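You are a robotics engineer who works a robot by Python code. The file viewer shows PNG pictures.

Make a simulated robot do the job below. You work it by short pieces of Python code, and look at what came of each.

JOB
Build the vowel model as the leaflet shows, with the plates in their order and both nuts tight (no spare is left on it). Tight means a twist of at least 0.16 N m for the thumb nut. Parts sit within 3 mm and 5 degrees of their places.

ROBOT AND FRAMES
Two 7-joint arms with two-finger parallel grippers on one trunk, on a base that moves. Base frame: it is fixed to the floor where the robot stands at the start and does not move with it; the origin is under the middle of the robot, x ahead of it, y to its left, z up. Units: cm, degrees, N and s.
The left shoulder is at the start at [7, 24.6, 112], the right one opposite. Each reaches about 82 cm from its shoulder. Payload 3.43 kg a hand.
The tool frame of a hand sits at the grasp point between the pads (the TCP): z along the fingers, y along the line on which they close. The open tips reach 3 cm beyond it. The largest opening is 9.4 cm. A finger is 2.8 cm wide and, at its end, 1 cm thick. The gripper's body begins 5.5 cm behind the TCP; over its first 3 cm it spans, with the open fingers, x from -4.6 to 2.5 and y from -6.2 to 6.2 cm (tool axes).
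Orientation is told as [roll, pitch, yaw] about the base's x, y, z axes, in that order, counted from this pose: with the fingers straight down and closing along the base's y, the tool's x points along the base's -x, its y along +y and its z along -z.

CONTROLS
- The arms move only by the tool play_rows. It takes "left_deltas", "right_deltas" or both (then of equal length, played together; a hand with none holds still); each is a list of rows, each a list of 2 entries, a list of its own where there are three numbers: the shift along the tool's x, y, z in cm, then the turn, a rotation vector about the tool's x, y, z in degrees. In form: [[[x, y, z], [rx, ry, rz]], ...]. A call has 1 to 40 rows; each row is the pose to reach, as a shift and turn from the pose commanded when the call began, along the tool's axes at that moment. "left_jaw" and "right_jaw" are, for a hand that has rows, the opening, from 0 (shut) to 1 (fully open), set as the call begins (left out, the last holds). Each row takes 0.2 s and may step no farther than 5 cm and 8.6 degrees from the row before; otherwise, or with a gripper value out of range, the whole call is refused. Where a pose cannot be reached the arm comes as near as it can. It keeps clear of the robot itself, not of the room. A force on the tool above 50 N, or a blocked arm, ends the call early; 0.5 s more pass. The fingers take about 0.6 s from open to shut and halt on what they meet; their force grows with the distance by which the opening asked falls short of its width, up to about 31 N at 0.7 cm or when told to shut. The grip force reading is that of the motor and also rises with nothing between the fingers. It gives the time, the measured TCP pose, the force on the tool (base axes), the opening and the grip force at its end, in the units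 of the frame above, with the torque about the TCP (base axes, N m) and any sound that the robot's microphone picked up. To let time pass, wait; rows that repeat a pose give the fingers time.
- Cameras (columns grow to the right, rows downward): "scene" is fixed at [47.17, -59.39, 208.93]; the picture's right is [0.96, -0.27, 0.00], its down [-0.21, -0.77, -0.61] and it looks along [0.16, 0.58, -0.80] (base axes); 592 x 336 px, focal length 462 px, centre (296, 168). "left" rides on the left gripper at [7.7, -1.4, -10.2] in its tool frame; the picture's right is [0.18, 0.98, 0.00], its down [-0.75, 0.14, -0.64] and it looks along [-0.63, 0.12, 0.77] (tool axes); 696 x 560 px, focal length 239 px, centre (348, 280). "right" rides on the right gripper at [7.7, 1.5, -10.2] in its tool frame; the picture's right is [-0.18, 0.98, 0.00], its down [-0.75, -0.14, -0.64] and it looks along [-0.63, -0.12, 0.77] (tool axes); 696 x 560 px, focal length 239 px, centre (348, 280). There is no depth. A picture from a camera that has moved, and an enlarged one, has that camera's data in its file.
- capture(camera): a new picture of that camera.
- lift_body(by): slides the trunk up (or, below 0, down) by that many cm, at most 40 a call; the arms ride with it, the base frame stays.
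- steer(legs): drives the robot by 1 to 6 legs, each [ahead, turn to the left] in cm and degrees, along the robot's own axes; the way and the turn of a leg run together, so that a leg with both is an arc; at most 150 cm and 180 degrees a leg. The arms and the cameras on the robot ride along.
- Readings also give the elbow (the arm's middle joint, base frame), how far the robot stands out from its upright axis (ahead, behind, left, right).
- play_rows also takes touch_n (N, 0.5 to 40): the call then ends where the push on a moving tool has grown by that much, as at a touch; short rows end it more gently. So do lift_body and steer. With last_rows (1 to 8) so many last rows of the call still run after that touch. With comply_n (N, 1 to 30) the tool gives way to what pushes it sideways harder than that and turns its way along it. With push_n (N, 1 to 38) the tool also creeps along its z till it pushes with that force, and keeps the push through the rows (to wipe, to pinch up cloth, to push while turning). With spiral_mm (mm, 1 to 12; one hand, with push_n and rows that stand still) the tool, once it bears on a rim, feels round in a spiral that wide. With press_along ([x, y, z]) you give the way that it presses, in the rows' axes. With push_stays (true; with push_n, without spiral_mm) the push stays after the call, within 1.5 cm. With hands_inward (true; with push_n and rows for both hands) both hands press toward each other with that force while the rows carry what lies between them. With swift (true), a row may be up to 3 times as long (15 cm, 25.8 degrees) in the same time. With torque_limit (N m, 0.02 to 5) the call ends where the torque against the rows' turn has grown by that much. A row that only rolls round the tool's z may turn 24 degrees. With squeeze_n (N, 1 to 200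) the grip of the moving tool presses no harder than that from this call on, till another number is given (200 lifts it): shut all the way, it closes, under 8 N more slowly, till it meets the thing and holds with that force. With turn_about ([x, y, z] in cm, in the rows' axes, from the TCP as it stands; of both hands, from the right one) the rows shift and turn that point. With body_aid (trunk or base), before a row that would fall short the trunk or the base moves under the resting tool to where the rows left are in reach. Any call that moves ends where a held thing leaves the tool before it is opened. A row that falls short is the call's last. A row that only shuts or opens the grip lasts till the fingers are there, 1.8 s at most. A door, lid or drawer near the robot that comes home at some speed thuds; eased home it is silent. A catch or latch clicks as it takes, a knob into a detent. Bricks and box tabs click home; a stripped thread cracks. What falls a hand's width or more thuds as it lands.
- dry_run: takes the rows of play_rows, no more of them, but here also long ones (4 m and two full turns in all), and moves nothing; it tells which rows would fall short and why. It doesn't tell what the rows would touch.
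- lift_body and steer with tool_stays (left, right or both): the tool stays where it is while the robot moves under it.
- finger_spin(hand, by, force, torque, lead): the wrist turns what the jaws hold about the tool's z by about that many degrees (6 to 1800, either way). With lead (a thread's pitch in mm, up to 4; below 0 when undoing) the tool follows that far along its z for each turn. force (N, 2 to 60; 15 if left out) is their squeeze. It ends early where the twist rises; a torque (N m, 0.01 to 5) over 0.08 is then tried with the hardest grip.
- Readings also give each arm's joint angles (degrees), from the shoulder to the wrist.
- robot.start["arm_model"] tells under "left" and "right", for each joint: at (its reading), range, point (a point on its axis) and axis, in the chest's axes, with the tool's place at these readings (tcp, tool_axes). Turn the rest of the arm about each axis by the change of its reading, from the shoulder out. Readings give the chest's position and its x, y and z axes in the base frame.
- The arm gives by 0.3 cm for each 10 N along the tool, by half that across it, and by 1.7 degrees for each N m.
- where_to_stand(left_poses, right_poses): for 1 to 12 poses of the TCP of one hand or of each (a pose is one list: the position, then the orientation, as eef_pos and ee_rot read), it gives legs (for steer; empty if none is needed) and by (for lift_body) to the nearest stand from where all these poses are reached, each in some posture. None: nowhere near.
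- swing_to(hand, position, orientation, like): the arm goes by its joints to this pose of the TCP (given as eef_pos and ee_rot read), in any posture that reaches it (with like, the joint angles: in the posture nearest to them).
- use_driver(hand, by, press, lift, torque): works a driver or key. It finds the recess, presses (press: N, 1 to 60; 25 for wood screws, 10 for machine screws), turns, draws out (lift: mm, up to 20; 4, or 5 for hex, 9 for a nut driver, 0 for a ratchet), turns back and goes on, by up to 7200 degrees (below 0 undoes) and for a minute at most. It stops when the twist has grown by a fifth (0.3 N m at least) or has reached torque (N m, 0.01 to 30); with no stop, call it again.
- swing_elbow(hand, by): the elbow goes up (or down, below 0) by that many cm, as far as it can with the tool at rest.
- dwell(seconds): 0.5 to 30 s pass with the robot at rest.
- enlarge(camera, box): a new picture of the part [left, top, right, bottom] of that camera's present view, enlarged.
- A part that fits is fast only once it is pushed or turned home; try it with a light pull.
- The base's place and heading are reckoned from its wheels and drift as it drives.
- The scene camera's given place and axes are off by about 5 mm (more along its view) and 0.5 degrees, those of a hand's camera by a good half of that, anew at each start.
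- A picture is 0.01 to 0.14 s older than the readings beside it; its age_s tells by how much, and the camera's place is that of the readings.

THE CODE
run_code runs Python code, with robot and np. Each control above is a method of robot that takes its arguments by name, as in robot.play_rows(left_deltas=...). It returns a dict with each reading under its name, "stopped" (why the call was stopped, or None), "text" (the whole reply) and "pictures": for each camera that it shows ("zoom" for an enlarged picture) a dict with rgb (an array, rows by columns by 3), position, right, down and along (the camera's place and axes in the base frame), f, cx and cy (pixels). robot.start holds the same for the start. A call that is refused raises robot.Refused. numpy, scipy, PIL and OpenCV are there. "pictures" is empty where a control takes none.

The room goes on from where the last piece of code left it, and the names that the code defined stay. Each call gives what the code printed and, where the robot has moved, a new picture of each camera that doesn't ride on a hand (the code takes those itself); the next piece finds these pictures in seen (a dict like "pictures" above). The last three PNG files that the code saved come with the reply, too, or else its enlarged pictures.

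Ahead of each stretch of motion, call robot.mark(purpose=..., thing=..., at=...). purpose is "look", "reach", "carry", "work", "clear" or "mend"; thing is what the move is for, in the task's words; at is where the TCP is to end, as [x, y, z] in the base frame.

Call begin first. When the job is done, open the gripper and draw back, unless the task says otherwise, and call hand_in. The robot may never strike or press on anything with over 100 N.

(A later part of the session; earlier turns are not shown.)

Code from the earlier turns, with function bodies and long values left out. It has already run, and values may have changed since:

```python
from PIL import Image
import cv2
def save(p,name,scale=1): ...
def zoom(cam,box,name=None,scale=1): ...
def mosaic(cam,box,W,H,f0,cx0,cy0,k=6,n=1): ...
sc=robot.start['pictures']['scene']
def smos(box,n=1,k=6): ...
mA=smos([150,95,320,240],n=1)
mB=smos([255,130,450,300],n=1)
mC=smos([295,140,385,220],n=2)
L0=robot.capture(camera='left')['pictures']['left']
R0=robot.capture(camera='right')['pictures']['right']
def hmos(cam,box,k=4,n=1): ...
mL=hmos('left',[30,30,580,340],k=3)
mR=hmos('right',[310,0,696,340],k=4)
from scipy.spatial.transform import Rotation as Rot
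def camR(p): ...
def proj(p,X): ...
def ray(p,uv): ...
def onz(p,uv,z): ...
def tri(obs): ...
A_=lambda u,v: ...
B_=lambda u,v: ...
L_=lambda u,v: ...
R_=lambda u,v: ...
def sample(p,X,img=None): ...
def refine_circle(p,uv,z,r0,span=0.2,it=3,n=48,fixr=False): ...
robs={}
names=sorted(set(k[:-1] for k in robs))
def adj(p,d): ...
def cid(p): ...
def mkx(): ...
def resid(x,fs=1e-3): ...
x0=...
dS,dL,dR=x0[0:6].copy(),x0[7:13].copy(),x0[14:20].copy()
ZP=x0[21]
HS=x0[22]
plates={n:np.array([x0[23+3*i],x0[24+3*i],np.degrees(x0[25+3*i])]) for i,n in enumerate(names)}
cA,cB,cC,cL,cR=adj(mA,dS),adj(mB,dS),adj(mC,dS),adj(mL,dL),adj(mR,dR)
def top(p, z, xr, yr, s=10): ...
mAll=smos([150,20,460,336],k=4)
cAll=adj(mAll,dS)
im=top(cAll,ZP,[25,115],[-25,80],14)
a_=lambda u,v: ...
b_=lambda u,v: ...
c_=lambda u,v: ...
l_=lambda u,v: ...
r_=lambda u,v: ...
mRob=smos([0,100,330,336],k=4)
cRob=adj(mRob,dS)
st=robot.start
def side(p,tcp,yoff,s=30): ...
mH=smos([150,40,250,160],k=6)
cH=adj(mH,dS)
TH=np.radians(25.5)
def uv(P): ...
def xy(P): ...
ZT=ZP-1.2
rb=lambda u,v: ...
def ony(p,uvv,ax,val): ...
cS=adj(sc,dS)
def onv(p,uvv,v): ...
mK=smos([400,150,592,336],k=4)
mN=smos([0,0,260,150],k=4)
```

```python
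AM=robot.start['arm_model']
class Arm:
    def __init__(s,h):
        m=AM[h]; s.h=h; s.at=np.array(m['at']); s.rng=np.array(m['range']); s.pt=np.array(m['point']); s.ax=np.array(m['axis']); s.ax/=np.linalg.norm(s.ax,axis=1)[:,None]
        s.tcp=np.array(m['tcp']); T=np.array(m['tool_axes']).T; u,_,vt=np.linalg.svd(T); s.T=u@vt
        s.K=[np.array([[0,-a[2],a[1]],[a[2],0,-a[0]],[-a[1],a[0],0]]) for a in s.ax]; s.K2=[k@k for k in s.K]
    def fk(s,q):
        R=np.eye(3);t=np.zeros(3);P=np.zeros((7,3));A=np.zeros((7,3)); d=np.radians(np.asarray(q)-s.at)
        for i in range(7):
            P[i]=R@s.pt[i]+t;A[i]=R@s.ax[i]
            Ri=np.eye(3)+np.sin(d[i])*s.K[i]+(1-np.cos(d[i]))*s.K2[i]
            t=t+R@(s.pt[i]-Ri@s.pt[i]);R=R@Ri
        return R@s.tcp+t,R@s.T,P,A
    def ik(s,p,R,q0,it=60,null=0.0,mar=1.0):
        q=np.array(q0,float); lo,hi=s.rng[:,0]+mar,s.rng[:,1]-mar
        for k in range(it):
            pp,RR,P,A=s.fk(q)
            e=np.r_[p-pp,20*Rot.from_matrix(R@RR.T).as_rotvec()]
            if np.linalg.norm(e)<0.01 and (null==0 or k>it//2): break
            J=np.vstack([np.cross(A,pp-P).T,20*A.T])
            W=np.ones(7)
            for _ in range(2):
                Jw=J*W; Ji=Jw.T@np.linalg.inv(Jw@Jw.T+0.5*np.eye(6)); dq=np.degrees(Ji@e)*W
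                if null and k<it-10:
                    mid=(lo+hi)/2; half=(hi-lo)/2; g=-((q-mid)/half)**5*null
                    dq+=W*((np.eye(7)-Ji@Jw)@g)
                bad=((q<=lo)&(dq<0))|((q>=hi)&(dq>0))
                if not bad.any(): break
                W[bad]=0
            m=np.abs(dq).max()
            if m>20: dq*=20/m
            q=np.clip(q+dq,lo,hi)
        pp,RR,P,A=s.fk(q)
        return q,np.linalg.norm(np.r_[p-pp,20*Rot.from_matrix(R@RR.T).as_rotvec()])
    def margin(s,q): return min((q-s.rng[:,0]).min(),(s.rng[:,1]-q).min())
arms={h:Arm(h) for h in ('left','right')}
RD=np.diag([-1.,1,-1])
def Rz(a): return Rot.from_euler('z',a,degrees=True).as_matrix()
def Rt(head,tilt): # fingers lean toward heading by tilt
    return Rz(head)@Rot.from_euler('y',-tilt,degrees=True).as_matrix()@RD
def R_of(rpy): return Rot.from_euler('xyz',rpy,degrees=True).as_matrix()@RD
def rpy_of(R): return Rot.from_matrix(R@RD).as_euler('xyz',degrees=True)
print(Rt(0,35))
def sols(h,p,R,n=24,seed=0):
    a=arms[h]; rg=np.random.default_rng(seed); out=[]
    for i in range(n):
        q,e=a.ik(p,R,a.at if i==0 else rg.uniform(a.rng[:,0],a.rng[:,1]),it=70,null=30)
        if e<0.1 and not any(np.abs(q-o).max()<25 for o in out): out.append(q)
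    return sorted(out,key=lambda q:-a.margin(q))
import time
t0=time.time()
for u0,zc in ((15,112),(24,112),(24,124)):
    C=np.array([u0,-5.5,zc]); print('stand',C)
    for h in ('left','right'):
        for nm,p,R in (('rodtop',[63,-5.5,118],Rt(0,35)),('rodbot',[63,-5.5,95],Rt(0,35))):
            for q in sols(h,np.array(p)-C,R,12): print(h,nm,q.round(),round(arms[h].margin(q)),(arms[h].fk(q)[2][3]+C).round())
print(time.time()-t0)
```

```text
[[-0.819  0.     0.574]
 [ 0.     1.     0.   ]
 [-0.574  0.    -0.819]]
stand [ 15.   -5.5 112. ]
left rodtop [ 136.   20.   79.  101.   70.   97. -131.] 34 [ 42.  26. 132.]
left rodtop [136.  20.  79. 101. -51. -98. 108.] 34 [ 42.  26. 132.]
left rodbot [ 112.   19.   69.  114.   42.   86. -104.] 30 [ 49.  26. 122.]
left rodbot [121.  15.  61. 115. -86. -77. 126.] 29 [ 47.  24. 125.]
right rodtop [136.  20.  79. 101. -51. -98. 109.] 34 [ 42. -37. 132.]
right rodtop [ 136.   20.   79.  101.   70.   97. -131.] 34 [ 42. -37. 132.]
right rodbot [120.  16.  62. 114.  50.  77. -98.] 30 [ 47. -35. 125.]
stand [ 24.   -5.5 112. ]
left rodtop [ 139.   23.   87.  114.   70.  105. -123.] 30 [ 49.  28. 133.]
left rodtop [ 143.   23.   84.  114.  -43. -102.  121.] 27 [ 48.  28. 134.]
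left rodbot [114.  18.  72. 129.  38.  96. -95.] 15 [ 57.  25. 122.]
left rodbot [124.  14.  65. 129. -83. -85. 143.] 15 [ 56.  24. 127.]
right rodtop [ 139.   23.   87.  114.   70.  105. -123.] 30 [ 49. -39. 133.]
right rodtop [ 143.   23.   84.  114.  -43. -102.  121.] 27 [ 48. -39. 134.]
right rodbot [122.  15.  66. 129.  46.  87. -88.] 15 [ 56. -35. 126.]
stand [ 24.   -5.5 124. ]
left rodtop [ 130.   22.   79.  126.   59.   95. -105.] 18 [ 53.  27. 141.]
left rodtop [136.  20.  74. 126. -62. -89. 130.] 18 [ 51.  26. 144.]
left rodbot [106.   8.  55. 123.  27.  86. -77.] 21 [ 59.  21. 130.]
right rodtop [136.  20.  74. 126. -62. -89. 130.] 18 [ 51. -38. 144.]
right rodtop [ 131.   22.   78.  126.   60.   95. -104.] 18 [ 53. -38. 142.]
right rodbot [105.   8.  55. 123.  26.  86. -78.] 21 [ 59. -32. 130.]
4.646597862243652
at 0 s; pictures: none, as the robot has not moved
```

```python
def grasp_pose(c,head,tilt,zbot,gap=0.2,back=0.3):
    t=np.radians(tilt); R=Rt(head,tilt); f=np.array([np.cos(np.radians(head)),np.sin(np.radians(head)),0])
    if tilt<1: off=0
    else: off=(1/np.tan(t)-np.tan(t))/3*0.9+back-(1.3*np.cos(t)-3*np.sin(t))*1.0   # TCP lies this far behind the plate centre
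    h=gap+3*np.cos(t)+1.3*np.sin(t)
    return np.array([c[0],c[1],zbot+h])-f*off,R
print(grasp_pose([0,0],0,35,0))
PT={n:np.r_[uv(pl[:2]),(pl[2]-25.5)%180-90] for n,pl in plates.items()}
seqA=[('K','right',92.5),('O1','left',77.5),('G2','right',None),('B1','left',None),('B3','right',None),('G1','left',None),('Y2','left',None),('R3','right',None),('O2','right',None),('Y1','left',None),('G3','right',None),('G4','right',None),('W','right',None),('R1','left',None)]
def track(a,q,p0,R0_,p1,R1,n=10,null=6):
    ms=[]
    for s in np.linspace(0,1,n+1)[1:]:
        R=Rot.from_rotvec(s*Rot.from_matrix(R1@R0_.T).as_rotvec()).as_matrix()@R0_
        q,e=a.ik(p0+(p1-p0)*s,R,q,it=16,null=null); ms.append((a.margin(q),e))
    return q,min(m for m,e in ms),max(e for m,e in ms)
for C in ([13,-2.9,112],[13,-2.9,119]):
    C=np.array(C,float); print('stand',C)
    Q={h:arms[h].at.copy() for h in arms}
    for n,h,hd in seqA:
        a=arms[h]; p0,R0_,_,_=a.fk(Q[h]); p,R=grasp_pose(PT[n],PT[n][2] if hd is None else hd,35,ZT)
        q,m,e=track(a,Q[h],p0,R0_,p-C,R)
        p2,R2=grasp_pose([63.93,-5.53],0,35,116)
        q2,m2,e2=track(a,q,p-C,R,p2-C,R2); p3=p2-[0,0,23]
        q3,m3,e3=track(a,q2,p2-C,R2,p3-C,R2); Q[h]=q3
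        print(n,h,q.round(),round(m),round(e,2),'elbow',(a.fk(q)[2][3]+C).round(),'| rods',round(m2),round(m3),round(e2+e3,2))
```

```text
(array([-1.174,  0.   ,  3.403]), array([[-0.819,  0.   ,  0.574],
       [ 0.   ,  1.   ,  0.   ],
       [-0.574,  0.   , -0.819]]))
stand [ 13.   -2.9 112. ]
K right [ 131.   16.  -10.   88.   54.  -70. -115.] 1 21.68 elbow [ 43. -36. 128.] | rods 1 10 0.0
O1 left [131. -20. -14.  97. -10. -38. 111.] 3 0.0 elbow [ 43.  12. 128.] | rods 3 25 0.0
G2 right [ 124.   92.   39.  143. -116.  -73.   83.] 1 0.0 elbow [ 22. -57. 110.] | rods 1 29 0.25
B1 left [ 111.   50.   54.  124. -109.  -51.   75.] 20 0.0 elbow [ 40.  42. 118.] | rods 19 34 0.0
B3 right [ 112.   51.   52.  138. -108.  -85.  129.] 6 0.0 elbow [ 39. -49. 118.] | rods 7 29 0.0
G1 left [ 120.  104.   45.  141. -114.  -74.   75.] 2 0.0 elbow [ 17.  50. 108.] | rods 1 35 0.17
Y2 left [109.  27.  55.  97. -96. -69. 113.] 37 0.0 elbow [ 46.  33. 119.] | rods 33 34 0.0
R3 right [ 112.   83.   53.  118. -105.  -57.   62.] 18 0.0 elbow [ 26. -56. 113.] | rods 18 29 0.0
O2 right [ 91.  35.  71.  52. -66. -48.  13.] 30 0.0 elbow [ 45. -42. 112.] | rods 29 29 0.0
Y1 left [107.  51.  56.  94. -95. -47.  59.] 33 0.0 elbow [ 40.  43. 116.] | rods 32 34 0.0
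G3 right [ 109.   56.   55.  104. -102.  -55.   77.] 27 0.0 elbow [ 38. -50. 116.] | rods 30 29 0.0
G4 right [109.  67.  55.  99. -98. -51.  59.] 25 0.0 elbow [ 33. -53. 115.] | rods 28 29 0.0
W right [ 110.   51.   56.  123. -109.  -69.  103.] 21 0.0 elbow [ 39. -49. 117.] | rods 20 29 0.0
R1 left [ 115.   65.   49.  127. -111.  -67.   97.] 17 0.0 elbow [ 34.  47. 116.] | rods 16 35 0.0
stand [ 13.   -2.9 119. ]
K right [ 120.   19.   -7.   84.   54.  -64. -121.] 1 21.77 elbow [ 45. -37. 130.] | rods 1 9 0.0
O1 left [119. -21. -17.  92. -14. -33. 116.] 2 0.0 elbow [ 45.  12. 130.] | rods 3 28 0.0
G2 right [ 119.   83.   29.  137. -134.  -61.   95.] 7 0.0 elbow [ 26. -56. 119.] | rods 4 29 0.0
B1 left [ 103.   46.   49.  119. -125.  -45.   84.] 25 0.0 elbow [ 42.  41. 122.] | rods 21 32 0.0
B3 right [  98.   49.   52.  133. -122.  -83.  132.] 11 0.0 elbow [ 41. -48. 120.] | rods 11 29 0.0
G1 left [ 113.   96.   37.  136. -131.  -61.   83.] 7 0.0 elbow [ 20.  51. 116.] | rods 3 32 0.0
Y2 left [  99.   25.   54.   93. -106.  -66.  116.] 34 0.0 elbow [ 47.  32. 122.] | rods 38 32 0.0
R3 right [ 106.   78.   48.  114. -118.  -46.   69.] 21 0.0 elbow [ 28. -55. 119.] | rods 17 29 0.0
O2 right [ 84.  31.  69.  44. -63. -40.   6.] 32 0.0 elbow [ 46. -40. 115.] | rods 30 29 0.0
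Y1 left [ 102.   46.   49.   90. -104.  -37.   65.] 35 0.0 elbow [ 42.  41. 122.] | rods 33 31 0.0
G3 right [ 103.   51.   49.   99. -114.  -45.   84.] 30 0.0 elbow [ 40. -48. 122.] | rods 28 29 0.0
G4 right [ 104.   62.   47.   94. -108.  -39.   65.] 27 0.0 elbow [ 36. -52. 121.] | rods 25 29 0.0
W right [ 100.   48.   53.  118. -122.  -64.  109.] 25 0.0 elbow [ 41. -47. 121.] | rods 22 29 0.0
R1 left [ 105.   60.   47.  122. -125.  -60.  104.] 21 0.0 elbow [ 36.  46. 121.] | rods 18 32 0.0
at 0 s; pictures: none, as the robot has not moved
```

```python
C=np.array([13,-2.9,118.])
for n,h,hd in [('K','right',92.5),('K','right',-87.5),('O1','left',77.5)]:
    p,R=grasp_pose(PT[n],hd,35,ZT)
    for q in sols(h,p-C,R,30): print(n,hd,q.round(),round(arms[h].margin(q)),(arms[h].fk(q)[2][3]+C).round())
C=np.array([28,-2.9,118.])
for n,h,p,R in [('nut1','right',[80.2,-19.2,89.2],Rt(0,0)),('nut2','right',[92.3,-19.2,89.2],Rt(0,0)),('nutR','right',[64,-8.7,114],Rt(0,0)),('nutL','right',[64,-2.3,114],Rt(0,0)),('B2','left',[78.3,-.7,88.6],Rt(-84,0)),('B2top','left',[64,-5.5,119],Rt(-90,0)),('O3','right',*grasp_pose(PT['O3'],-3.5,35,ZT)),('top','right',*grasp_pose([64,-5.5],0,35,116))]:
    for q in sols(h,np.array(p)-C,R,14): print(n,q.round(),round(arms[h].margin(q)),(arms[h].fk(q)[2][3]+C).round())
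```

```text
K 92.5 [104.  58.  48.  84. -19. -66. -76.] 60 [ 37. -51. 120.]
K 92.5 [ 82.  63.  79.  84. 104.  75.  74.] 60 [ 35. -52. 115.]
K 92.5 [ 74.  63.  90.  84. -38. -78. -61.] 57 [ 35. -52. 114.]
K 92.5 [ 122.   30.    4.   84.   33.  -60. -110.] 48 [ 43. -42. 129.]
K 92.5 [ 113.   -5.  -31.   84. -135.   87.    3.] 18 [ 48. -26. 127.]
K -87.5 [ 98.  34.  58.  92.  40. 111. -68.] 52 [ 45. -41. 120.]
K -87.5 [113.  20.  34.  92.  68.  88. -57.] 43 [ 46. -36. 127.]
K -87.5 [124. -12.   4.  92. -29. -55. 149.] 11 [ 45. -21. 131.]
K -87.5 [  82.   39.   79.   92.  -72. -128. -171.] 1 [ 44. -43. 114.]
O1 77.5 [ 88.  47.  70.  93.  24. 110. -87.] 51 [ 42.  41. 116.]
O1 77.5 [121.  18.  18.  93.  78.  67. -62.] 41 [ 45.  30. 130.]
O1 77.5 [124.  -7.  -4.  93. -40. -42. 136.] 16 [ 46.  18. 131.]
nut1 [110.  30.  47.  94. -53. -68.  71.] 50 [ 60. -40. 125.]
nut1 [ 107.   33.   52.   94.   84.   72. -147.] 25 [ 60. -41. 124.]
nut1 [ 42.  27. 138.  94.  -5. 138. 169.] 3 [ 54. -39. 100.]
nut1 [ 130.  -22.   -5.   94. -162.   44.  159.] 1 [ 58. -17. 133.]
nut2 [ 97.  14.  51.  52. -37. -79.  52.] 37 [ 64. -32. 120.]
nut2 [108.  -7.   4.  52. 160.  66. 171.] 1 [ 63. -24. 124.]
nut2 [ 66.  16. 121.  52.  20. 114. 171.] 1 [ 62. -33. 108.]
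nutR [134.  32.  74. 117. -22. -99. 107.] 27 [ 54. -41. 136.]
nutR [ 127.   34.   81.  117.   89.  106. -133.] 27 [ 56. -41. 133.]
nutL [134.  20.  74. 109. -21. -95. 108.] 35 [ 56. -35. 137.]
nutL [ 125.   21.   83.  109.   90.  104. -128.] 35 [ 58. -35. 134.]
B2 [ 68.  19. 100.  86.  33. 111. 125.] 42 [ 61.  28. 108.]
B2 [106.  10.  52.  86. -49. -68.  -1.] 33 [ 63.  24. 124.]
B2top [ 133.   17.   82.  101.  -15. -107.   24.] 37 [ 56.  27. 137.]
B2top [136.  16.  79. 101. 102. 104. 136.] 34 [ 55.  27. 138.]
O3 [ 107.   38.   34.   72.   85.   28. -142.] 30 [ 58. -44. 123.]
O3 [ 112.   -3.  -22.   72. -106.   22.  106.] 20 [ 63. -27. 126.]
top [143.  29.  84. 129. -46. -99. 129.] 15 [ 51. -39. 139.]
top [ 137.   29.   88.  129.   68.  105. -114.] 15 [ 53. -39. 138.]
at 0 s; pictures: none, as the robot has not moved
```

```python
def boxpts(xr,yr,zr,n=3):
    g=np.stack(np.meshgrid(np.linspace(*xr,n),np.linspace(*yr,n),np.linspace(*zr,n),indexing='ij'),-1).reshape(-1,3); return g
def handpts(h,w=9.4):
    s=-1 if h=='left' else 1
    P=[boxpts((-2.4,2.4),(-5.2,5.2),(-7.5,-5.5),5),boxpts((-2.5,2.5),(-4.8,4.8),(-11,-7.5)),boxpts((-4.6,-2.4),(-2.6,2.6),(-12.5,-7.2)),boxpts((-3.3,3.3),(-3.3,3.3),(-15,-11))]
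    for g in (1,-1):
        P+=[boxpts((-1.3,1.3),(g*w/2,g*(w/2+1)),(1,3)),boxpts((-1.5,1.5),(g*w/2,g*(w/2+1.5)),(-5.5,1))]
    al=np.array([-0.63,-0.12*s,0.77]); dn=np.array([-0.75,-0.14*s,-0.64]); rt=np.array([-0.18*s,0.98,0])
    b=boxpts((-1.6,1.6),(-1.6,1.6),(-2.6,0.2)); P.append(np.array([7.7,1.45*s,-10.2])+b@np.stack([rt,dn,al]))
    return np.vstack(P)
def armpts(h,q,C,w=9.4):
    # spheres (centre, radius) in the table frame, chest at C, robot square to the table
    p,R,P,A=arms[h].fk(q); H=handpts(h,w)@R.T+p
    S=[np.c_[H,np.zeros(len(H))]]
    ax6=A[5]*(1 if A[5]@R[:,2]<0 else -1)
    S.append([np.r_[P[5]+ax6*3,4.6],np.r_[P[5],4.2]])
    S.append([np.r_[P[3]+(P[5]+ax6*2.5-P[3])*t,4.6] for t in np.linspace(0.1,0.95,10)])
    S.append([np.r_[P[3],7.5]]); S.append([np.r_[P[1]+(P[3]-P[1])*t,5.5] for t in np.linspace(0.2,0.9,5)])
    S=np.vstack(S); S[:,:3]+=C; return S
def dbox(P,lo,hi):
    d=np.maximum(np.array(lo)-P,P-np.array(hi)); return np.linalg.norm(np.maximum(d,0),axis=-1)+np.minimum(d.max(-1),0)
def dcyl(P,c,r,z0,z1):
    d=np.stack([np.linalg.norm(P[:,:2]-c,axis=1)-r,np.maximum(z0-P[:,2],P[:,2]-z1)],-1); return np.linalg.norm(np.maximum(d,0),axis=-1)+np.minimum(d.max(-1),0)
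NST=[0]
def clear(S,skip=()):
    P=S[:,:3]; o={}
    o['table']=dbox(P,(49,-48,80),(106,40.5,ZT)); o['box']=dbox(P,(58.1,-13.1,ZT),(69.7,2.1,91.6))
    o['rods']=np.minimum(dcyl(P,(63.93,-2.35),.4,91,114.2),dcyl(P,(63.93,-8.71),.4,91,114.2))
    if NST[0]: o['stack']=dbox(P,(61.2,-9.85,91),(66.65,-1.2,91.6+1.2*NST[0]))
    a=np.radians(30.4); Q=P-[83.6,0,ZT]; Q=np.c_[Q[:,0]*np.cos(a)-Q[:,2]*np.sin(a),Q[:,1],Q[:,0]*np.sin(a)+Q[:,2]*np.cos(a)]
    o['leaflet']=dbox(Q,(0,-3.5,0),(0.5,38.4,30.2))
    o['neigh']=np.minimum(dbox(P,(50,42,80),(75,95,91.5)),dbox(P,(50,44.5,80),(72,95,118)))
    o['kettle']=dcyl(P,(82,-66),13,80,111); o['mic']=dcyl(P,(91.25,-15.4),1.3,85,94); o['board']=dbox(P,(76,-24,ZT),(94.5,-7.5,ZT+2.3))
    return {k:float((v-S[:,3]).min()) for k,v in o.items() if k not in skip}
def worst(lst):
    o={}
    for d in lst:
        for k,v in d.items(): o[k]=min(o.get(k,99),v)
    return {k:round(v,1) for k,v in sorted(o.items(),key=lambda t:t[1]) if v<10}
C=np.array([11.3,-2.45,119.])
p,R=grasp_pose(PT['K'],92.5,35,ZT); ph=p+[0,-2,7]
qK,e=arms['right'].ik(ph-C,R,[108,52,42,84,-15,-66,-80]); print(qK,e)
q0=arms['right'].at
for s in np.linspace(0,1,9):
    q=q0+(qK-q0)*s; print((arms['right'].fk(q)[0]+C).round(1),worst([clear(armpts('right',q,C))]))
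print(worst([clear(armpts('left',arms['left'].at,C))]))
```

```text
[114.565  56.123  41.221  80.88  -10.95  -74.576 -74.276] 4.36288197546728e-05
[ 60.   -6.5 126.1] {'rods': 9.2}
[ 71.4 -12.4 125.4] {}
[ 80.2 -17.5 126.8] {}
[ 85.5 -20.8 128.2] {}
[ 87.3 -22.  127.4] {}
[ 85.9 -22.2 123.1] {}
[ 81.6 -23.2 115.3] {}
[ 74.6 -26.8 105.3] {}
[ 65.4 -34.   95.9] {'table': 7.2, 'kettle': 9.3}
{'neigh': 4.6}
at 0 s; pictures: none, as the robot has not moved
```

```python
ST={}
def upd(r):
    for k,v in r.items():
        if k not in ('pictures','text'): ST[k]=v
    return r
upd(robot.start)
def brief(r,h=None):
    upd(r); print('t',r['time_s'],'stopped',r['stopped'])
    for a in ([h] if h else ['left','right']):
        print(' ',a,'uv',uv(r[a+'_eef_pos']).round(2),'rot',r[a+'_ee_rot'],'F',r[a+'_force'],'T',r[a+'_torque'],'w',r[a+'_gripper_width'],'ff',r[a+'_finger_force'],'q',r[a+'_joint angles'])
    std=('time_s','left_','right_','trunk travel','robot x','stands out','chest ')
    for ln in r['text'].split('\n'):
        if ln.strip() and not ln.startswith(std): print('  >',ln)
robot.mark(purpose='reach',thing='black plate',at=[float(v) for v in xy(p).round(1)])
r=robot.lift_body(by=7); brief(r)
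r=robot.steer(legs=[[11.9,25.5]]); print(r['text']); upd(r);
```

```text
t 1.5 stopped None
  left uv [ 57.34  12.62 119.12] rot [0.0, 0.0, 0.0] F [1.0, 0.3, 0.4] T [0.0, -0.01, 0.01] w 9.4 ff 0.1 q [167.3, -3.0, -20.7, 99.1, 31.6, -83.2, 1.6]
  right uv [ 42.35 -24.66 126.1 ] rot [0.0, 0.0, -0.2] F [0.4, -0.1, 1.3] T [-0.02, -0.03, 0.02] w 9.39 ff 0.0 q [143.0, 11.9, 59.2, 74.6, 105.8, 113.2, -168.0]
time_s: 4.0
left_eef_pos: [37.45, 55.09, 119.1]
left_ee_rot: [0.0, 0.0, 25.6]
left_force: [0.6, -0.4, 0.6]
left_torque: [0.0, 0.0, 0.04]
left_gripper_width: 9.4
left_finger_force: 0.0
left_joint angles: [167.3, -2.9, -20.7, 99.1, 31.5, -83.2, 1.6]
left_elbow: [15.52, 31.2, 146.53]
right_eef_pos: [57.13, 19.82, 126.06]
right_ee_rot: [0.1, 0.0, 25.5]
right_force: [0.2, 0.8, -0.5]
right_torque: [0.04, 0.03, -0.02]
right_gripper_width: 9.39
right_finger_force: 0.0
right_joint angles: [143.0, 11.9, 59.2, 74.6, 105.8, 113.3, -168.0]
right_elbow: [46.72, -11.77, 141.36]
trunk travel left (down, up): [-77.0, 7.0]
robot x, y, heading: [11.39, 2.44, 25.5]
stands out: [54.1, 27.2, 42.3, 36.0]
chest position: [11.39, 2.43, 118.95]
chest axes: [[0.9016, 0.4325, 0.0004], [-0.4325, 0.9016, 0.0004], [-0.0002, -0.0005, 1.0]]
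at 4 s; pictures: scene
```

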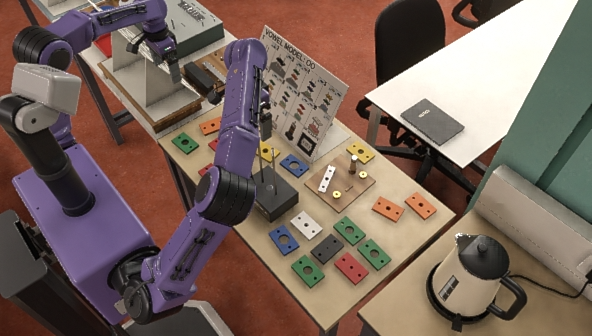

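```python
HR=0.49
def shot(cam):
    return robot.capture(camera=cam)['pictures'][cam]
def zoom_at(cam,p,uvs,pad=10,kmax=6):
    # enlarged picture holding the base-picture points uvs
    W,H=(592,336) if cam=='scene' else (696,560)
    lo,hi=np.min(uvs,0)-pad,np.max(uvs,0)+pad; c=(lo+hi)/2
    k=min(kmax,W/(hi[0]-lo[0]),H/(hi[1]-lo[1])); k=max(k,1.0); bw,bh=W/k,H/k
    x0_=float(np.clip(c[0]-bw/2,0,W-bw)); y0_=float(np.clip(c[1]-bh/2,0,H-bh))
    return zoom(cam,[x0_,y0_,x0_+bw,y0_+bh])
def coarse(p,X,r,rng=0.7):
    s=25; n=int((rng+r+0.35)*s); g=np.arange(-n,n+1)/s
    G=np.stack([*np.meshgrid(g,g,indexing='ij'),np.zeros((len(g),len(g)))],-1)
    v=sample(p,X+G); rr=np.linalg.norm(G,axis=-1)
    med=np.median(v[rr<1.1].reshape(-1,3),0)
    d=np.linalg.norm(v-med,axis=-1).astype(np.float32)
    m=int((r+0.33)*s); gg=np.arange(-m,m+1)/s; q=np.hypot(*np.meshgrid(gg,gg))
    a=(q<r-0.03).astype(np.float32); b=((q>r+0.05)&(q<r+0.33)).astype(np.float32)
    sc_=cv2.matchTemplate(d,a/a.sum()-1.5*b/b.sum(),cv2.TM_CCORR); i,j=np.unravel_index(sc_.argmax(),sc_.shape)
    return X+np.array([g[i+m],g[j+m],0])
class M: pass
M.d={'scene':dS,'left':dL,'right':dR}; M.stand={0:np.zeros(3),1:np.zeros(3)}; M.cur=1; M.ZP=ZP; M.HS=HS
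M.pl={n:np.array([v[0],v[1],np.radians(v[2])]) for n,v in plates.items()}; M.gone=set(); M.views=[]
M.rod=np.array([60.084,22.528,np.radians(116.1),114.1,91.65])  # centre, direction to the left rod, tip z, box top z
PIV=np.array([60.,22.5,0])
def toW(p,sd):
    R=Rot.from_euler('z',sd[2],degrees=True).as_matrix(); q=dict(p)
    q['position']=R@(p['position']-PIV)+PIV+[sd[0],sd[1],0]
    for k in ('right','down','along'): q[k]=R@p[k]
    return q
def w2b(X):
    sd=M.stand[M.cur]; return (np.asarray(X,float)-PIV-[sd[0],sd[1],0])@Rz(sd[2])+PIV
def b2w(X):
    sd=M.stand[M.cur]; return (np.asarray(X,float)-PIV)@Rz(sd[2]).T+PIV+[sd[0],sd[1],0]
def fix(cam,p):
    q=adj(p,M.d[cam]); return q if cam=='scene' else toW(q,M.stand[M.cur])
def pointW(name,pl=None,ZP_=None,HS_=None,rod=None):
    pl=M.pl if pl is None else pl; ZP_=M.ZP if ZP_ is None else ZP_; HS_=M.HS if HS_ is None else HS_; rod=M.rod if rod is None else rod
    sg={'a':1,'b':-1,'c':0}[name[-1]]
    if name.startswith('tip'): c=rod;z=rod[3]
    elif name.startswith('disc'): c=rod;z=rod[4]
    else: c=pl[name[:-1]];z=ZP_
    return np.array([c[0]+sg*HS_/2*np.cos(c[2]),c[1]+sg*HS_/2*np.sin(c[2]),z])
def norm(p,u): return np.array([(u[0]-p['cx'])/p['f'],(u[1]-p['cy'])/p['f']])
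for cam,c_i,pp in (('scene',0,sc),('left',1,L0),('right',2,R0)):
    ob=[(k,norm(p_,u),p_['f']) for k,o in robs.items() for p_,u in o if cid(p_)==c_i]
    if cam=='scene': ob+=[('tipb',norm(mA,np.array([1029.5,438.5])/1.4),mA['f']/5),('tipa',norm(mA,np.array([905.5,328.5])/1.4),mA['f']/5),('discc',norm(mA,np.array([1001.5,780.5])/1.4),mA['f']/3)]
    if cam=='right': ob+=[('tipb',norm(mR,[1290.5,1227.5]),mR['f']/5),('discc',norm(mR,[868.5,775.5]),mR['f']/3)]
    M.views.append(dict(cam=cam,stand=0,p={k:v for k,v in pp.items() if k!='rgb'},obs=ob))
def observe(cam,rng=0.5,maxd=60,only=None,show=True):
    p=shot(cam); q=fix(cam,p); ob=[]; im=p['rgb'].copy()
    for n in M.pl:
        if n in M.gone or (only and n not in only): continue
        X=np.array([pointW(n+'a'),pointW(n+'b')]); c=(X-q['position'])@camR(q); u=proj(q,X)
        ok=(c[:,2]>3)&(u[:,0]>15)&(u[:,0]<681)&(u[:,1]>15)&(u[:,1]<400)&(np.linalg.norm(c,axis=1)<maxd)
        if not ok.any(): continue
        z=zoom_at(cam,p,u[ok],pad=max(8,1.6*239/c[ok,2].min())); zq=fix(cam,z)
        for s,Xi,o in zip('ab',X,ok):
            if not o: continue
            Xc=coarse(zq,Xi,HR,rng); uu,r,res=refine_circle(zq,proj(zq,Xc),M.ZP,HR,span=0.18)
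            if abs(r-HR)<0.035 and res<0.014:
                ob.append((n+s,norm(z,uu),min(z['f'],960))); b=norm(z,uu)*p['f']+[348,280]; cv2.circle(im,(int(b[0]),int(b[1])),3,(0,255,255),1)
    v=dict(cam=cam,stand=M.cur,p={k:v for k,v in p.items() if k!='rgb'},obs=ob); M.views.append(v)
    if show: Image.fromarray(im).resize((1044,840),Image.LANCZOS).save(cam+'.png')
    print(cam,'saw',[o[0] for o in ob]); return p,v
def BA(verbose=True):
    ns=sorted(M.pl); sts=[s for s in M.stand if s]; V=M.views
    x=np.r_[M.d['scene'],M.d['left'],M.d['right'],M.ZP,M.HS,M.rod,np.concatenate([M.pl[n] for n in ns]),np.concatenate([M.stand[s] for s in sts]),np.concatenate([v.get('e',np.zeros(6)) for v in V])]
    i0=25;i1=i0+3*len(ns);i2=i1+3*len(sts); ci={'scene':0,'left':6,'right':12}
    pre=[]
    for v in V:
        idx=[];sg=[]
        for k,u,w in v['obs']:
            idx.append(len(ns) if k.startswith('tip') else len(ns)+1 if k.startswith('disc') else ns.index(k[:-1])); sg.append({'a':1,'b':-1,'c':0}[k[-1]])
        pre.append((np.array(idx,int),np.array(sg),np.array([o[1] for o in v['obs']]).reshape(-1,2),np.array([o[2] for o in v['obs']]),camR(v['p'])))
    def vres(x,j):
        v=V[j]; idx,sg,U,w,R=pre[j]; e=x[i2+6*j:i2+6*j+6]
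        T=np.vstack([np.c_[x[i0:i1].reshape(-1,3),np.full(len(ns),x[18])],np.r_[x[20:23],x[23]],np.r_[x[20:23],x[24]]])[idx]
        X=np.c_[T[:,0]+sg*x[19]/2*np.cos(T[:,2]),T[:,1]+sg*x[19]/2*np.sin(T[:,2]),T[:,3]]
        if v['stand'] and v['cam']!='scene':
            k=i1+3*sts.index(v['stand']); X=(X-PIV-[x[k],x[k+1],0])@Rz(x[k+2])+PIV
        d=x[ci[v['cam']]:ci[v['cam']]+6]+e
        c=(X-v['p']['position']-R@d[:3])@(R@Rot.from_rotvec(np.radians(d[3:])).as_matrix())
        return np.r_[((c[:,:2]/c[:,2:]-U)*w[:,None]/0.25).ravel(),e/(np.array([.04,.04,.04,.06,.06,.06]) if v['cam']!='scene' else 1e-3)]
    sp=np.r_[[.4,.4,.7,.4,.4,.4],[.2,.2,.3,.25,.25,.25]*2]
    for it in range(5):
        rows=[];rs=[]
        for j,v in enumerate(V):
            r0=vres(x,j); J=np.zeros((len(r0),len(x)))
            cols=list(range(ci[v['cam']],ci[v['cam']]+6))+list(range(18,25))+[i0+3*a+b for a in set(pre[j][0]) if a<len(ns) for b in range(3)]+list(range(i1,i2))+list(range(i2+6*j,i2+6*j+6))
            for c in cols:
                y=x.copy(); y[c]+=1e-5; J[:,c]=(vres(y,j)-r0)/1e-5
            w=np.ones(len(r0))
            if it>=2: w[:-6]=1/np.sqrt(1+(r0[:-6]/2.5)**2)
            rows.append(J*w[:,None]); rs.append(r0*w); v['rms']=np.sqrt(np.mean(r0[:-6]**2))*.25 if len(r0)>6 else 0
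        Jp=np.zeros((18+i2-i1,len(x))); Jp[:18,:18]=np.diag(1/sp); Jp[18:,i1:i2]=np.eye(i2-i1)/2
        J=np.vstack(rows+[Jp]); r=np.concatenate(rs+[Jp@x]); Hs=J.T@J+1e-6*np.eye(len(x)); x=x-np.linalg.solve(Hs,J.T@r)
    sd=np.sqrt(np.diag(np.linalg.inv(Hs)))
    for c in ci: M.d[c]=x[ci[c]:ci[c]+6]
    M.ZP,M.HS,M.rod=x[18],x[19],x[20:25]
    for i,n in enumerate(ns): M.pl[n]=x[i0+3*i:i0+3*i+3]
    for i,s in enumerate(sts): M.stand[s]=x[i1+3*i:i1+3*i+3]
    for j,v in enumerate(V): v['e']=x[i2+6*j:i2+6*j+6]
    if verbose:
        print('dL',M.d['left'],'sd',sd[6:9]);print('dR',M.d['right'],'sd',sd[12:15]);print('ZP %.3f+-%.3f HS %.3f'%(M.ZP,sd[18],M.HS),'stand',M.stand[M.cur],'rod',uv(w2b(np.r_[M.rod[:2],0]))[:2],round(np.degrees(M.rod[2])-M.stand[M.cur][2]-115.5,2),M.rod[3:])
        print('rms',[round(v['rms'],2) for v in V][-8:],'last e',V[-1]['e'])
pL,_=observe('left',0.7); pR,_=observe('right',0.7); BA()
```

```text
left saw ['B1a', 'B1b', 'B2a', 'G1a', 'G1b', 'O1a', 'O1b', 'R1a', 'R1b', 'R2a', 'R2b', 'Y1a', 'Y2a', 'Y2b']
right saw ['B1a', 'B1b', 'B2a', 'B2b', 'B3a', 'B3b', 'G2a', 'G2b', 'G3a', 'Ka', 'Kb', 'R1a', 'R1b', 'R2a', 'R2b', 'Wa', 'Wb', 'Y2a', 'Y2b']
dL [-0.004 -0.147 -0.307 -0.212 -0.186  0.201] sd [0.162 0.146 0.206]
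dR [ 0.107  0.151  0.421 -0.072  0.034 -0.026] sd [0.149 0.139 0.195]
ZP 86.606+-0.254 HS 6.367 stand [ 0.185 -0.135 -0.216] rod [63.86  -5.328] 1.02 [114.122  91.645]
rms [np.float64(0.04), np.float64(0.05), np.float64(0.04), np.float64(0.06), np.float64(0.04)] last e [-0.023  0.003 -0.001  0.005  0.003 -0.042]
at 4 s; pictures: left.png, right.png
```

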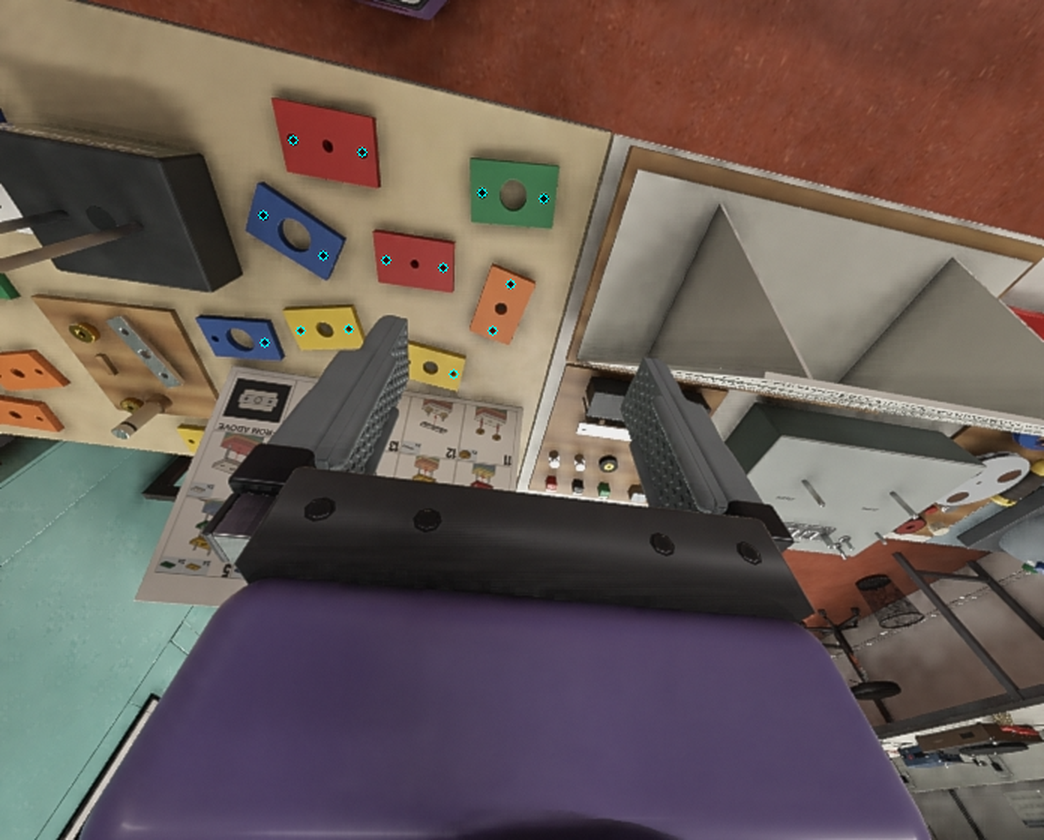

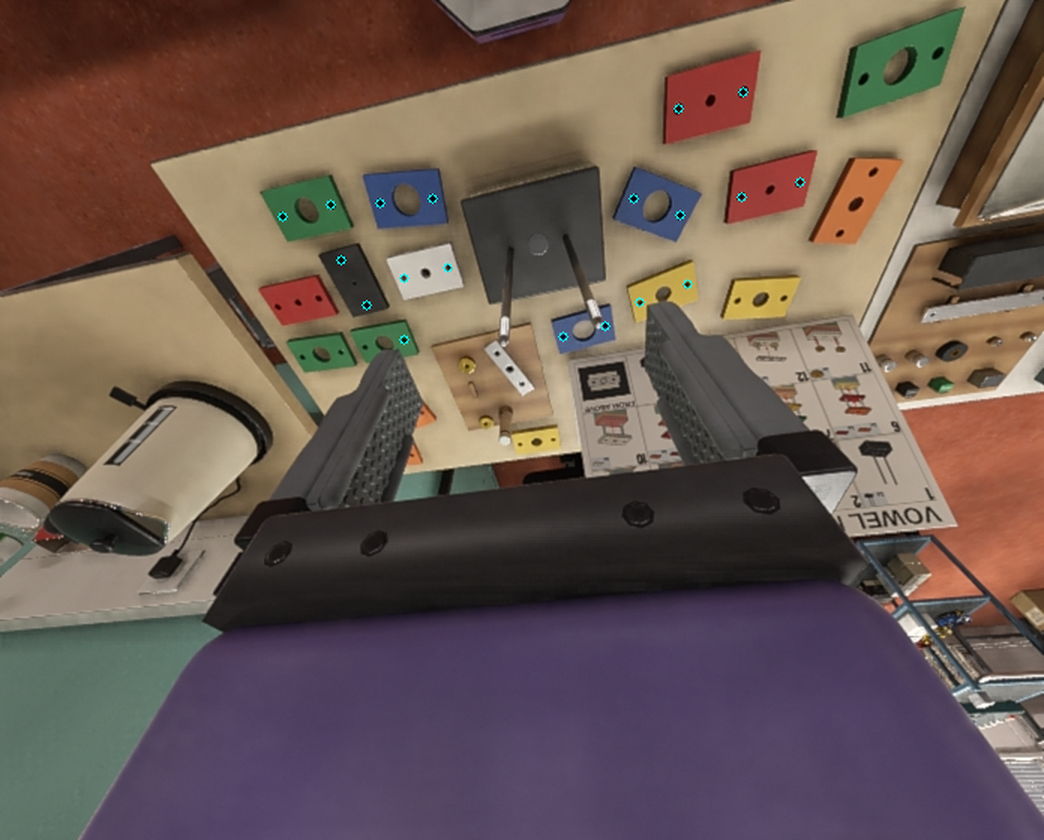

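```python
zR1=zoom('right',[305,140,421,233.3],'a.png',2)
zR2=zoom('right',[275,212,391,305.3],'b.png',2)
zL1=zoom('left',[25,195,160,303.6],'c.png',2)
```

```text
at 4 s; pictures: a.png, b.png, c.png
```

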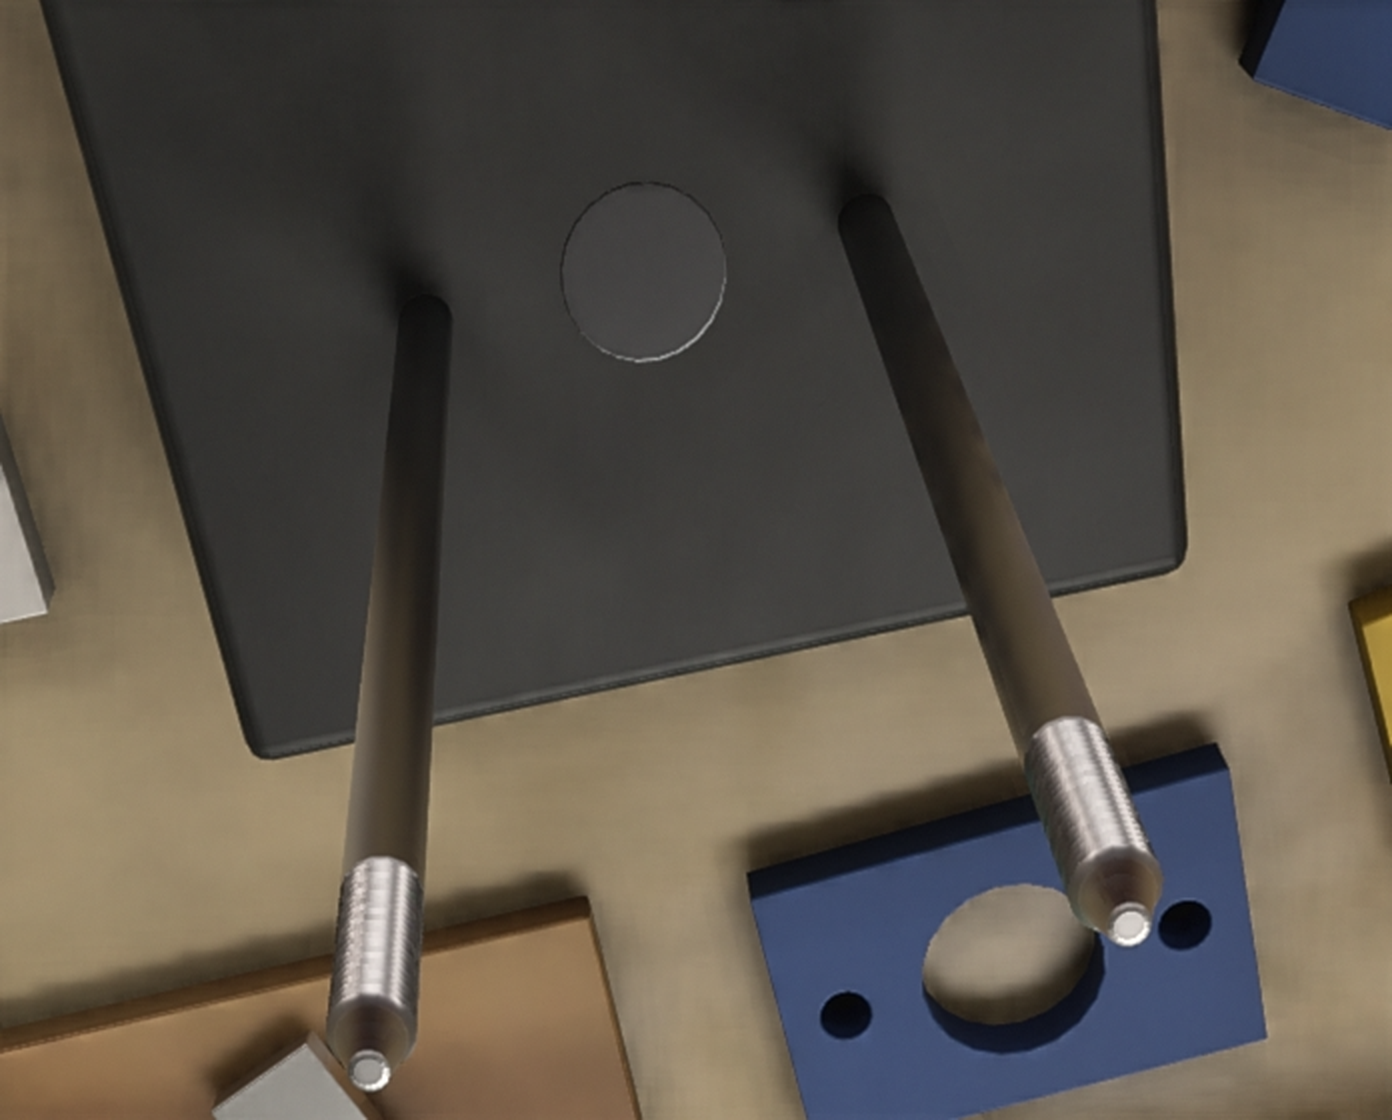

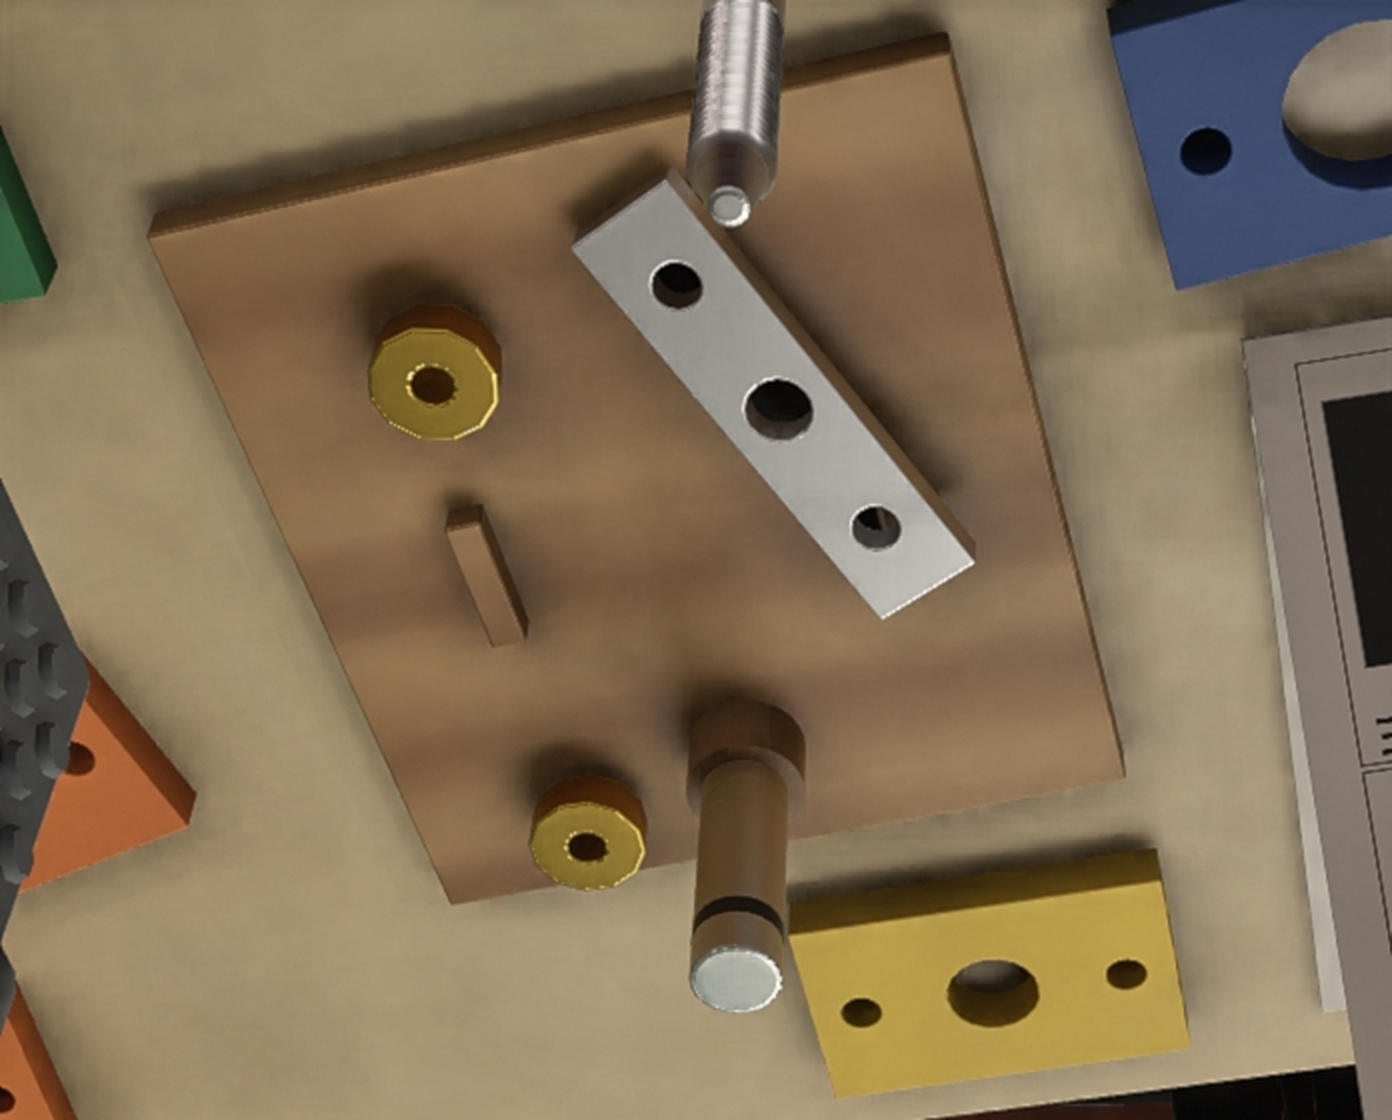

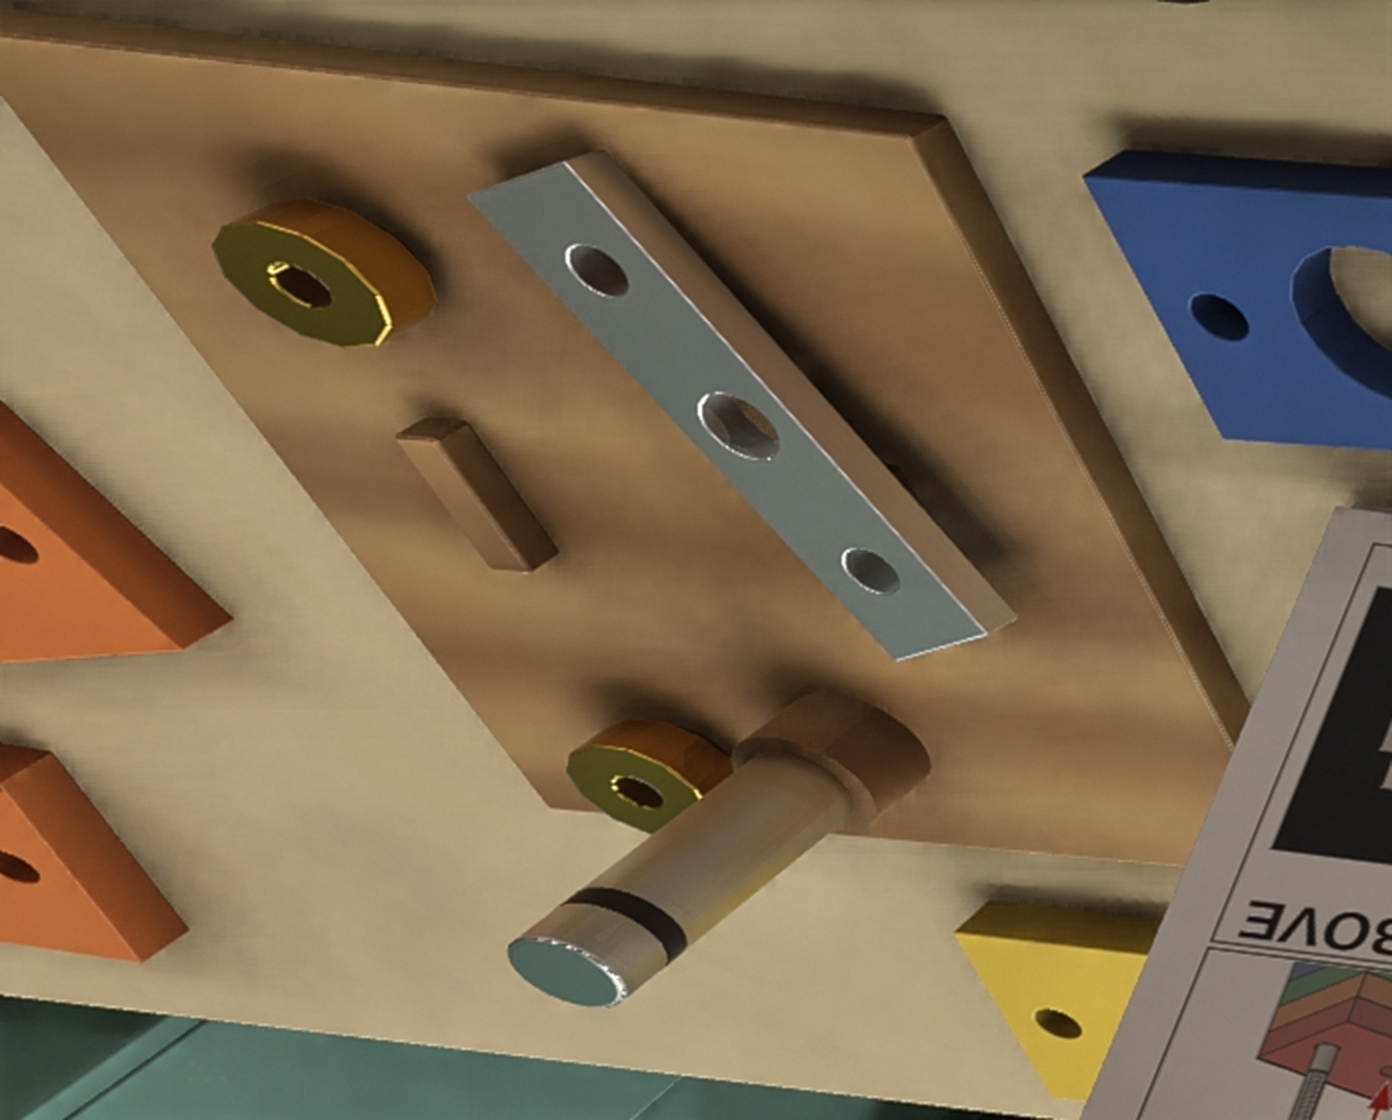

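```python
vR=M.views[-1]; vL=M.views[-2]
vR['obs']+=[('tipb',norm(zR1,np.array([369,1070.5])/2),600),('tipa',norm(zR1,np.array([1130,927.5])/2),600),('discc',norm(zR1,np.array([644,272])/2),600)]
BA()
M.small={ # name: list of (view, picture, pixel)
 'nut1':[(None,mC,np.array([624,813])/2.5),(vR,zR2,np.array([434,384])/2),(vL,zL1,np.array([301,285])/2)],
 'nut2':[(None,mC,np.array([1022,516])/2.5),(vR,zR2,np.array([588,846])/2),(vL,zL1,np.array([637,792])/2)],
 'mic':[(None,mC,np.array([892,262])/2.5),(vR,zR2,np.array([736,980])/2),(vL,zL1,np.array([567,972])/2)],
 'brN':[(None,mC,np.array([424,702])/2.5),(vR,zR2,np.array([677,285])/2),(vL,zL1,np.array([597,270])/2)],
 'brC':[(None,mC,np.array([477,582])/2.5),(vR,zR2,np.array([778,409])/2),(vL,zL1,np.array([739,426])/2)],
 'brF':[(None,mC,np.array([528,465])/2.5),(vR,zR2,np.array([876,527])/2),(vL,zL1,np.array([870,571])/2)],
 'brc1':[(None,mC,np.array([346,753])/2.5),(vR,zR2,np.array([669,181])/2),(vL,zL1,np.array([565,162])/2)],
 'brc2':[(None,mC,np.array([447,787])/2.5),(vR,zR2,np.array([573,246])/2),(vL,zL1,np.array([469,196])/2)],
 'brc3':[(None,mC,np.array([606,417])/2.5),(vR,zR2,np.array([883,618])/2),(vL,zL1,np.array([897,660])/2)],
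 'brc4':[(None,mC,np.array([508,385])/2.5),(vR,zR2,np.array([974,563])/2),(vL,zL1,np.array([987,635])/2)],
 'board':[(None,mC,np.array([662,1090])/2.5),(vR,zR2,np.array([149,237])/2)],
 'board2':[(None,mC,np.array([132,648])/2.5),(vR,zR2,np.array([948,53])/2),(vL,zL1,np.array([913,137])/2)],
}
def vfix(v,p):
    if v is None: return adj(p,M.d['scene'])
    return toW(adj(p,M.d[v['cam']]+v['e']),M.stand[v['stand']])
def small(n): return tri([(vfix(v,p),u) for v,p,u in M.small[n]])
for n in M.small:
    X,e=small(n); print(n,uv(X),np.array(e))
```

```text
dL [-0.003 -0.146 -0.308 -0.212 -0.182  0.199] sd [0.162 0.146 0.206]
dR [ 0.109  0.156  0.423 -0.067  0.038 -0.027] sd [0.149 0.139 0.195]
ZP 86.611+-0.253 HS 6.367 stand [ 0.189 -0.138 -0.214] rod [63.802 -5.346] 1.05 [114.157  91.705]
rms [np.float64(0.05), np.float64(0.05), np.float64(0.04), np.float64(0.06), np.float64(0.05)] last e [-0.024  0.005 -0.001  0.009  0.003 -0.041]
nut1 [ 80.166 -19.257  87.804] [0.033 0.016 0.021]
nut2 [ 92.209 -19.284  87.817] [0.026 0.016 0.022]
mic [ 91.198 -15.474  93.917] [0.027 0.009 0.035]
brN [ 79.133 -14.172  87.419] [0.018 0.004 0.014]
brC [ 81.973 -12.783  87.81 ] [0.023 0.013 0.013]
brF [ 84.791 -11.38   88.216] [0.011 0.004 0.008]
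brc1 [ 77.095 -13.9    87.146] [0.03  0.042 0.037]
brc2 [ 78.115 -15.988  87.142] [0.036 0.027 0.015]
brc3 [ 86.899 -11.634  88.395] [0.014 0.001 0.013]
brc4 [85.889 -9.57  88.403] [0.005 0.007 0.006]
board [ 76.767 -24.142  86.302] [0.023 0.023]
board2 [75.947 -8.342 86.269] [0.043 0.024 0.02 ]
at 4 s; pictures: none, as the robot has not moved
```

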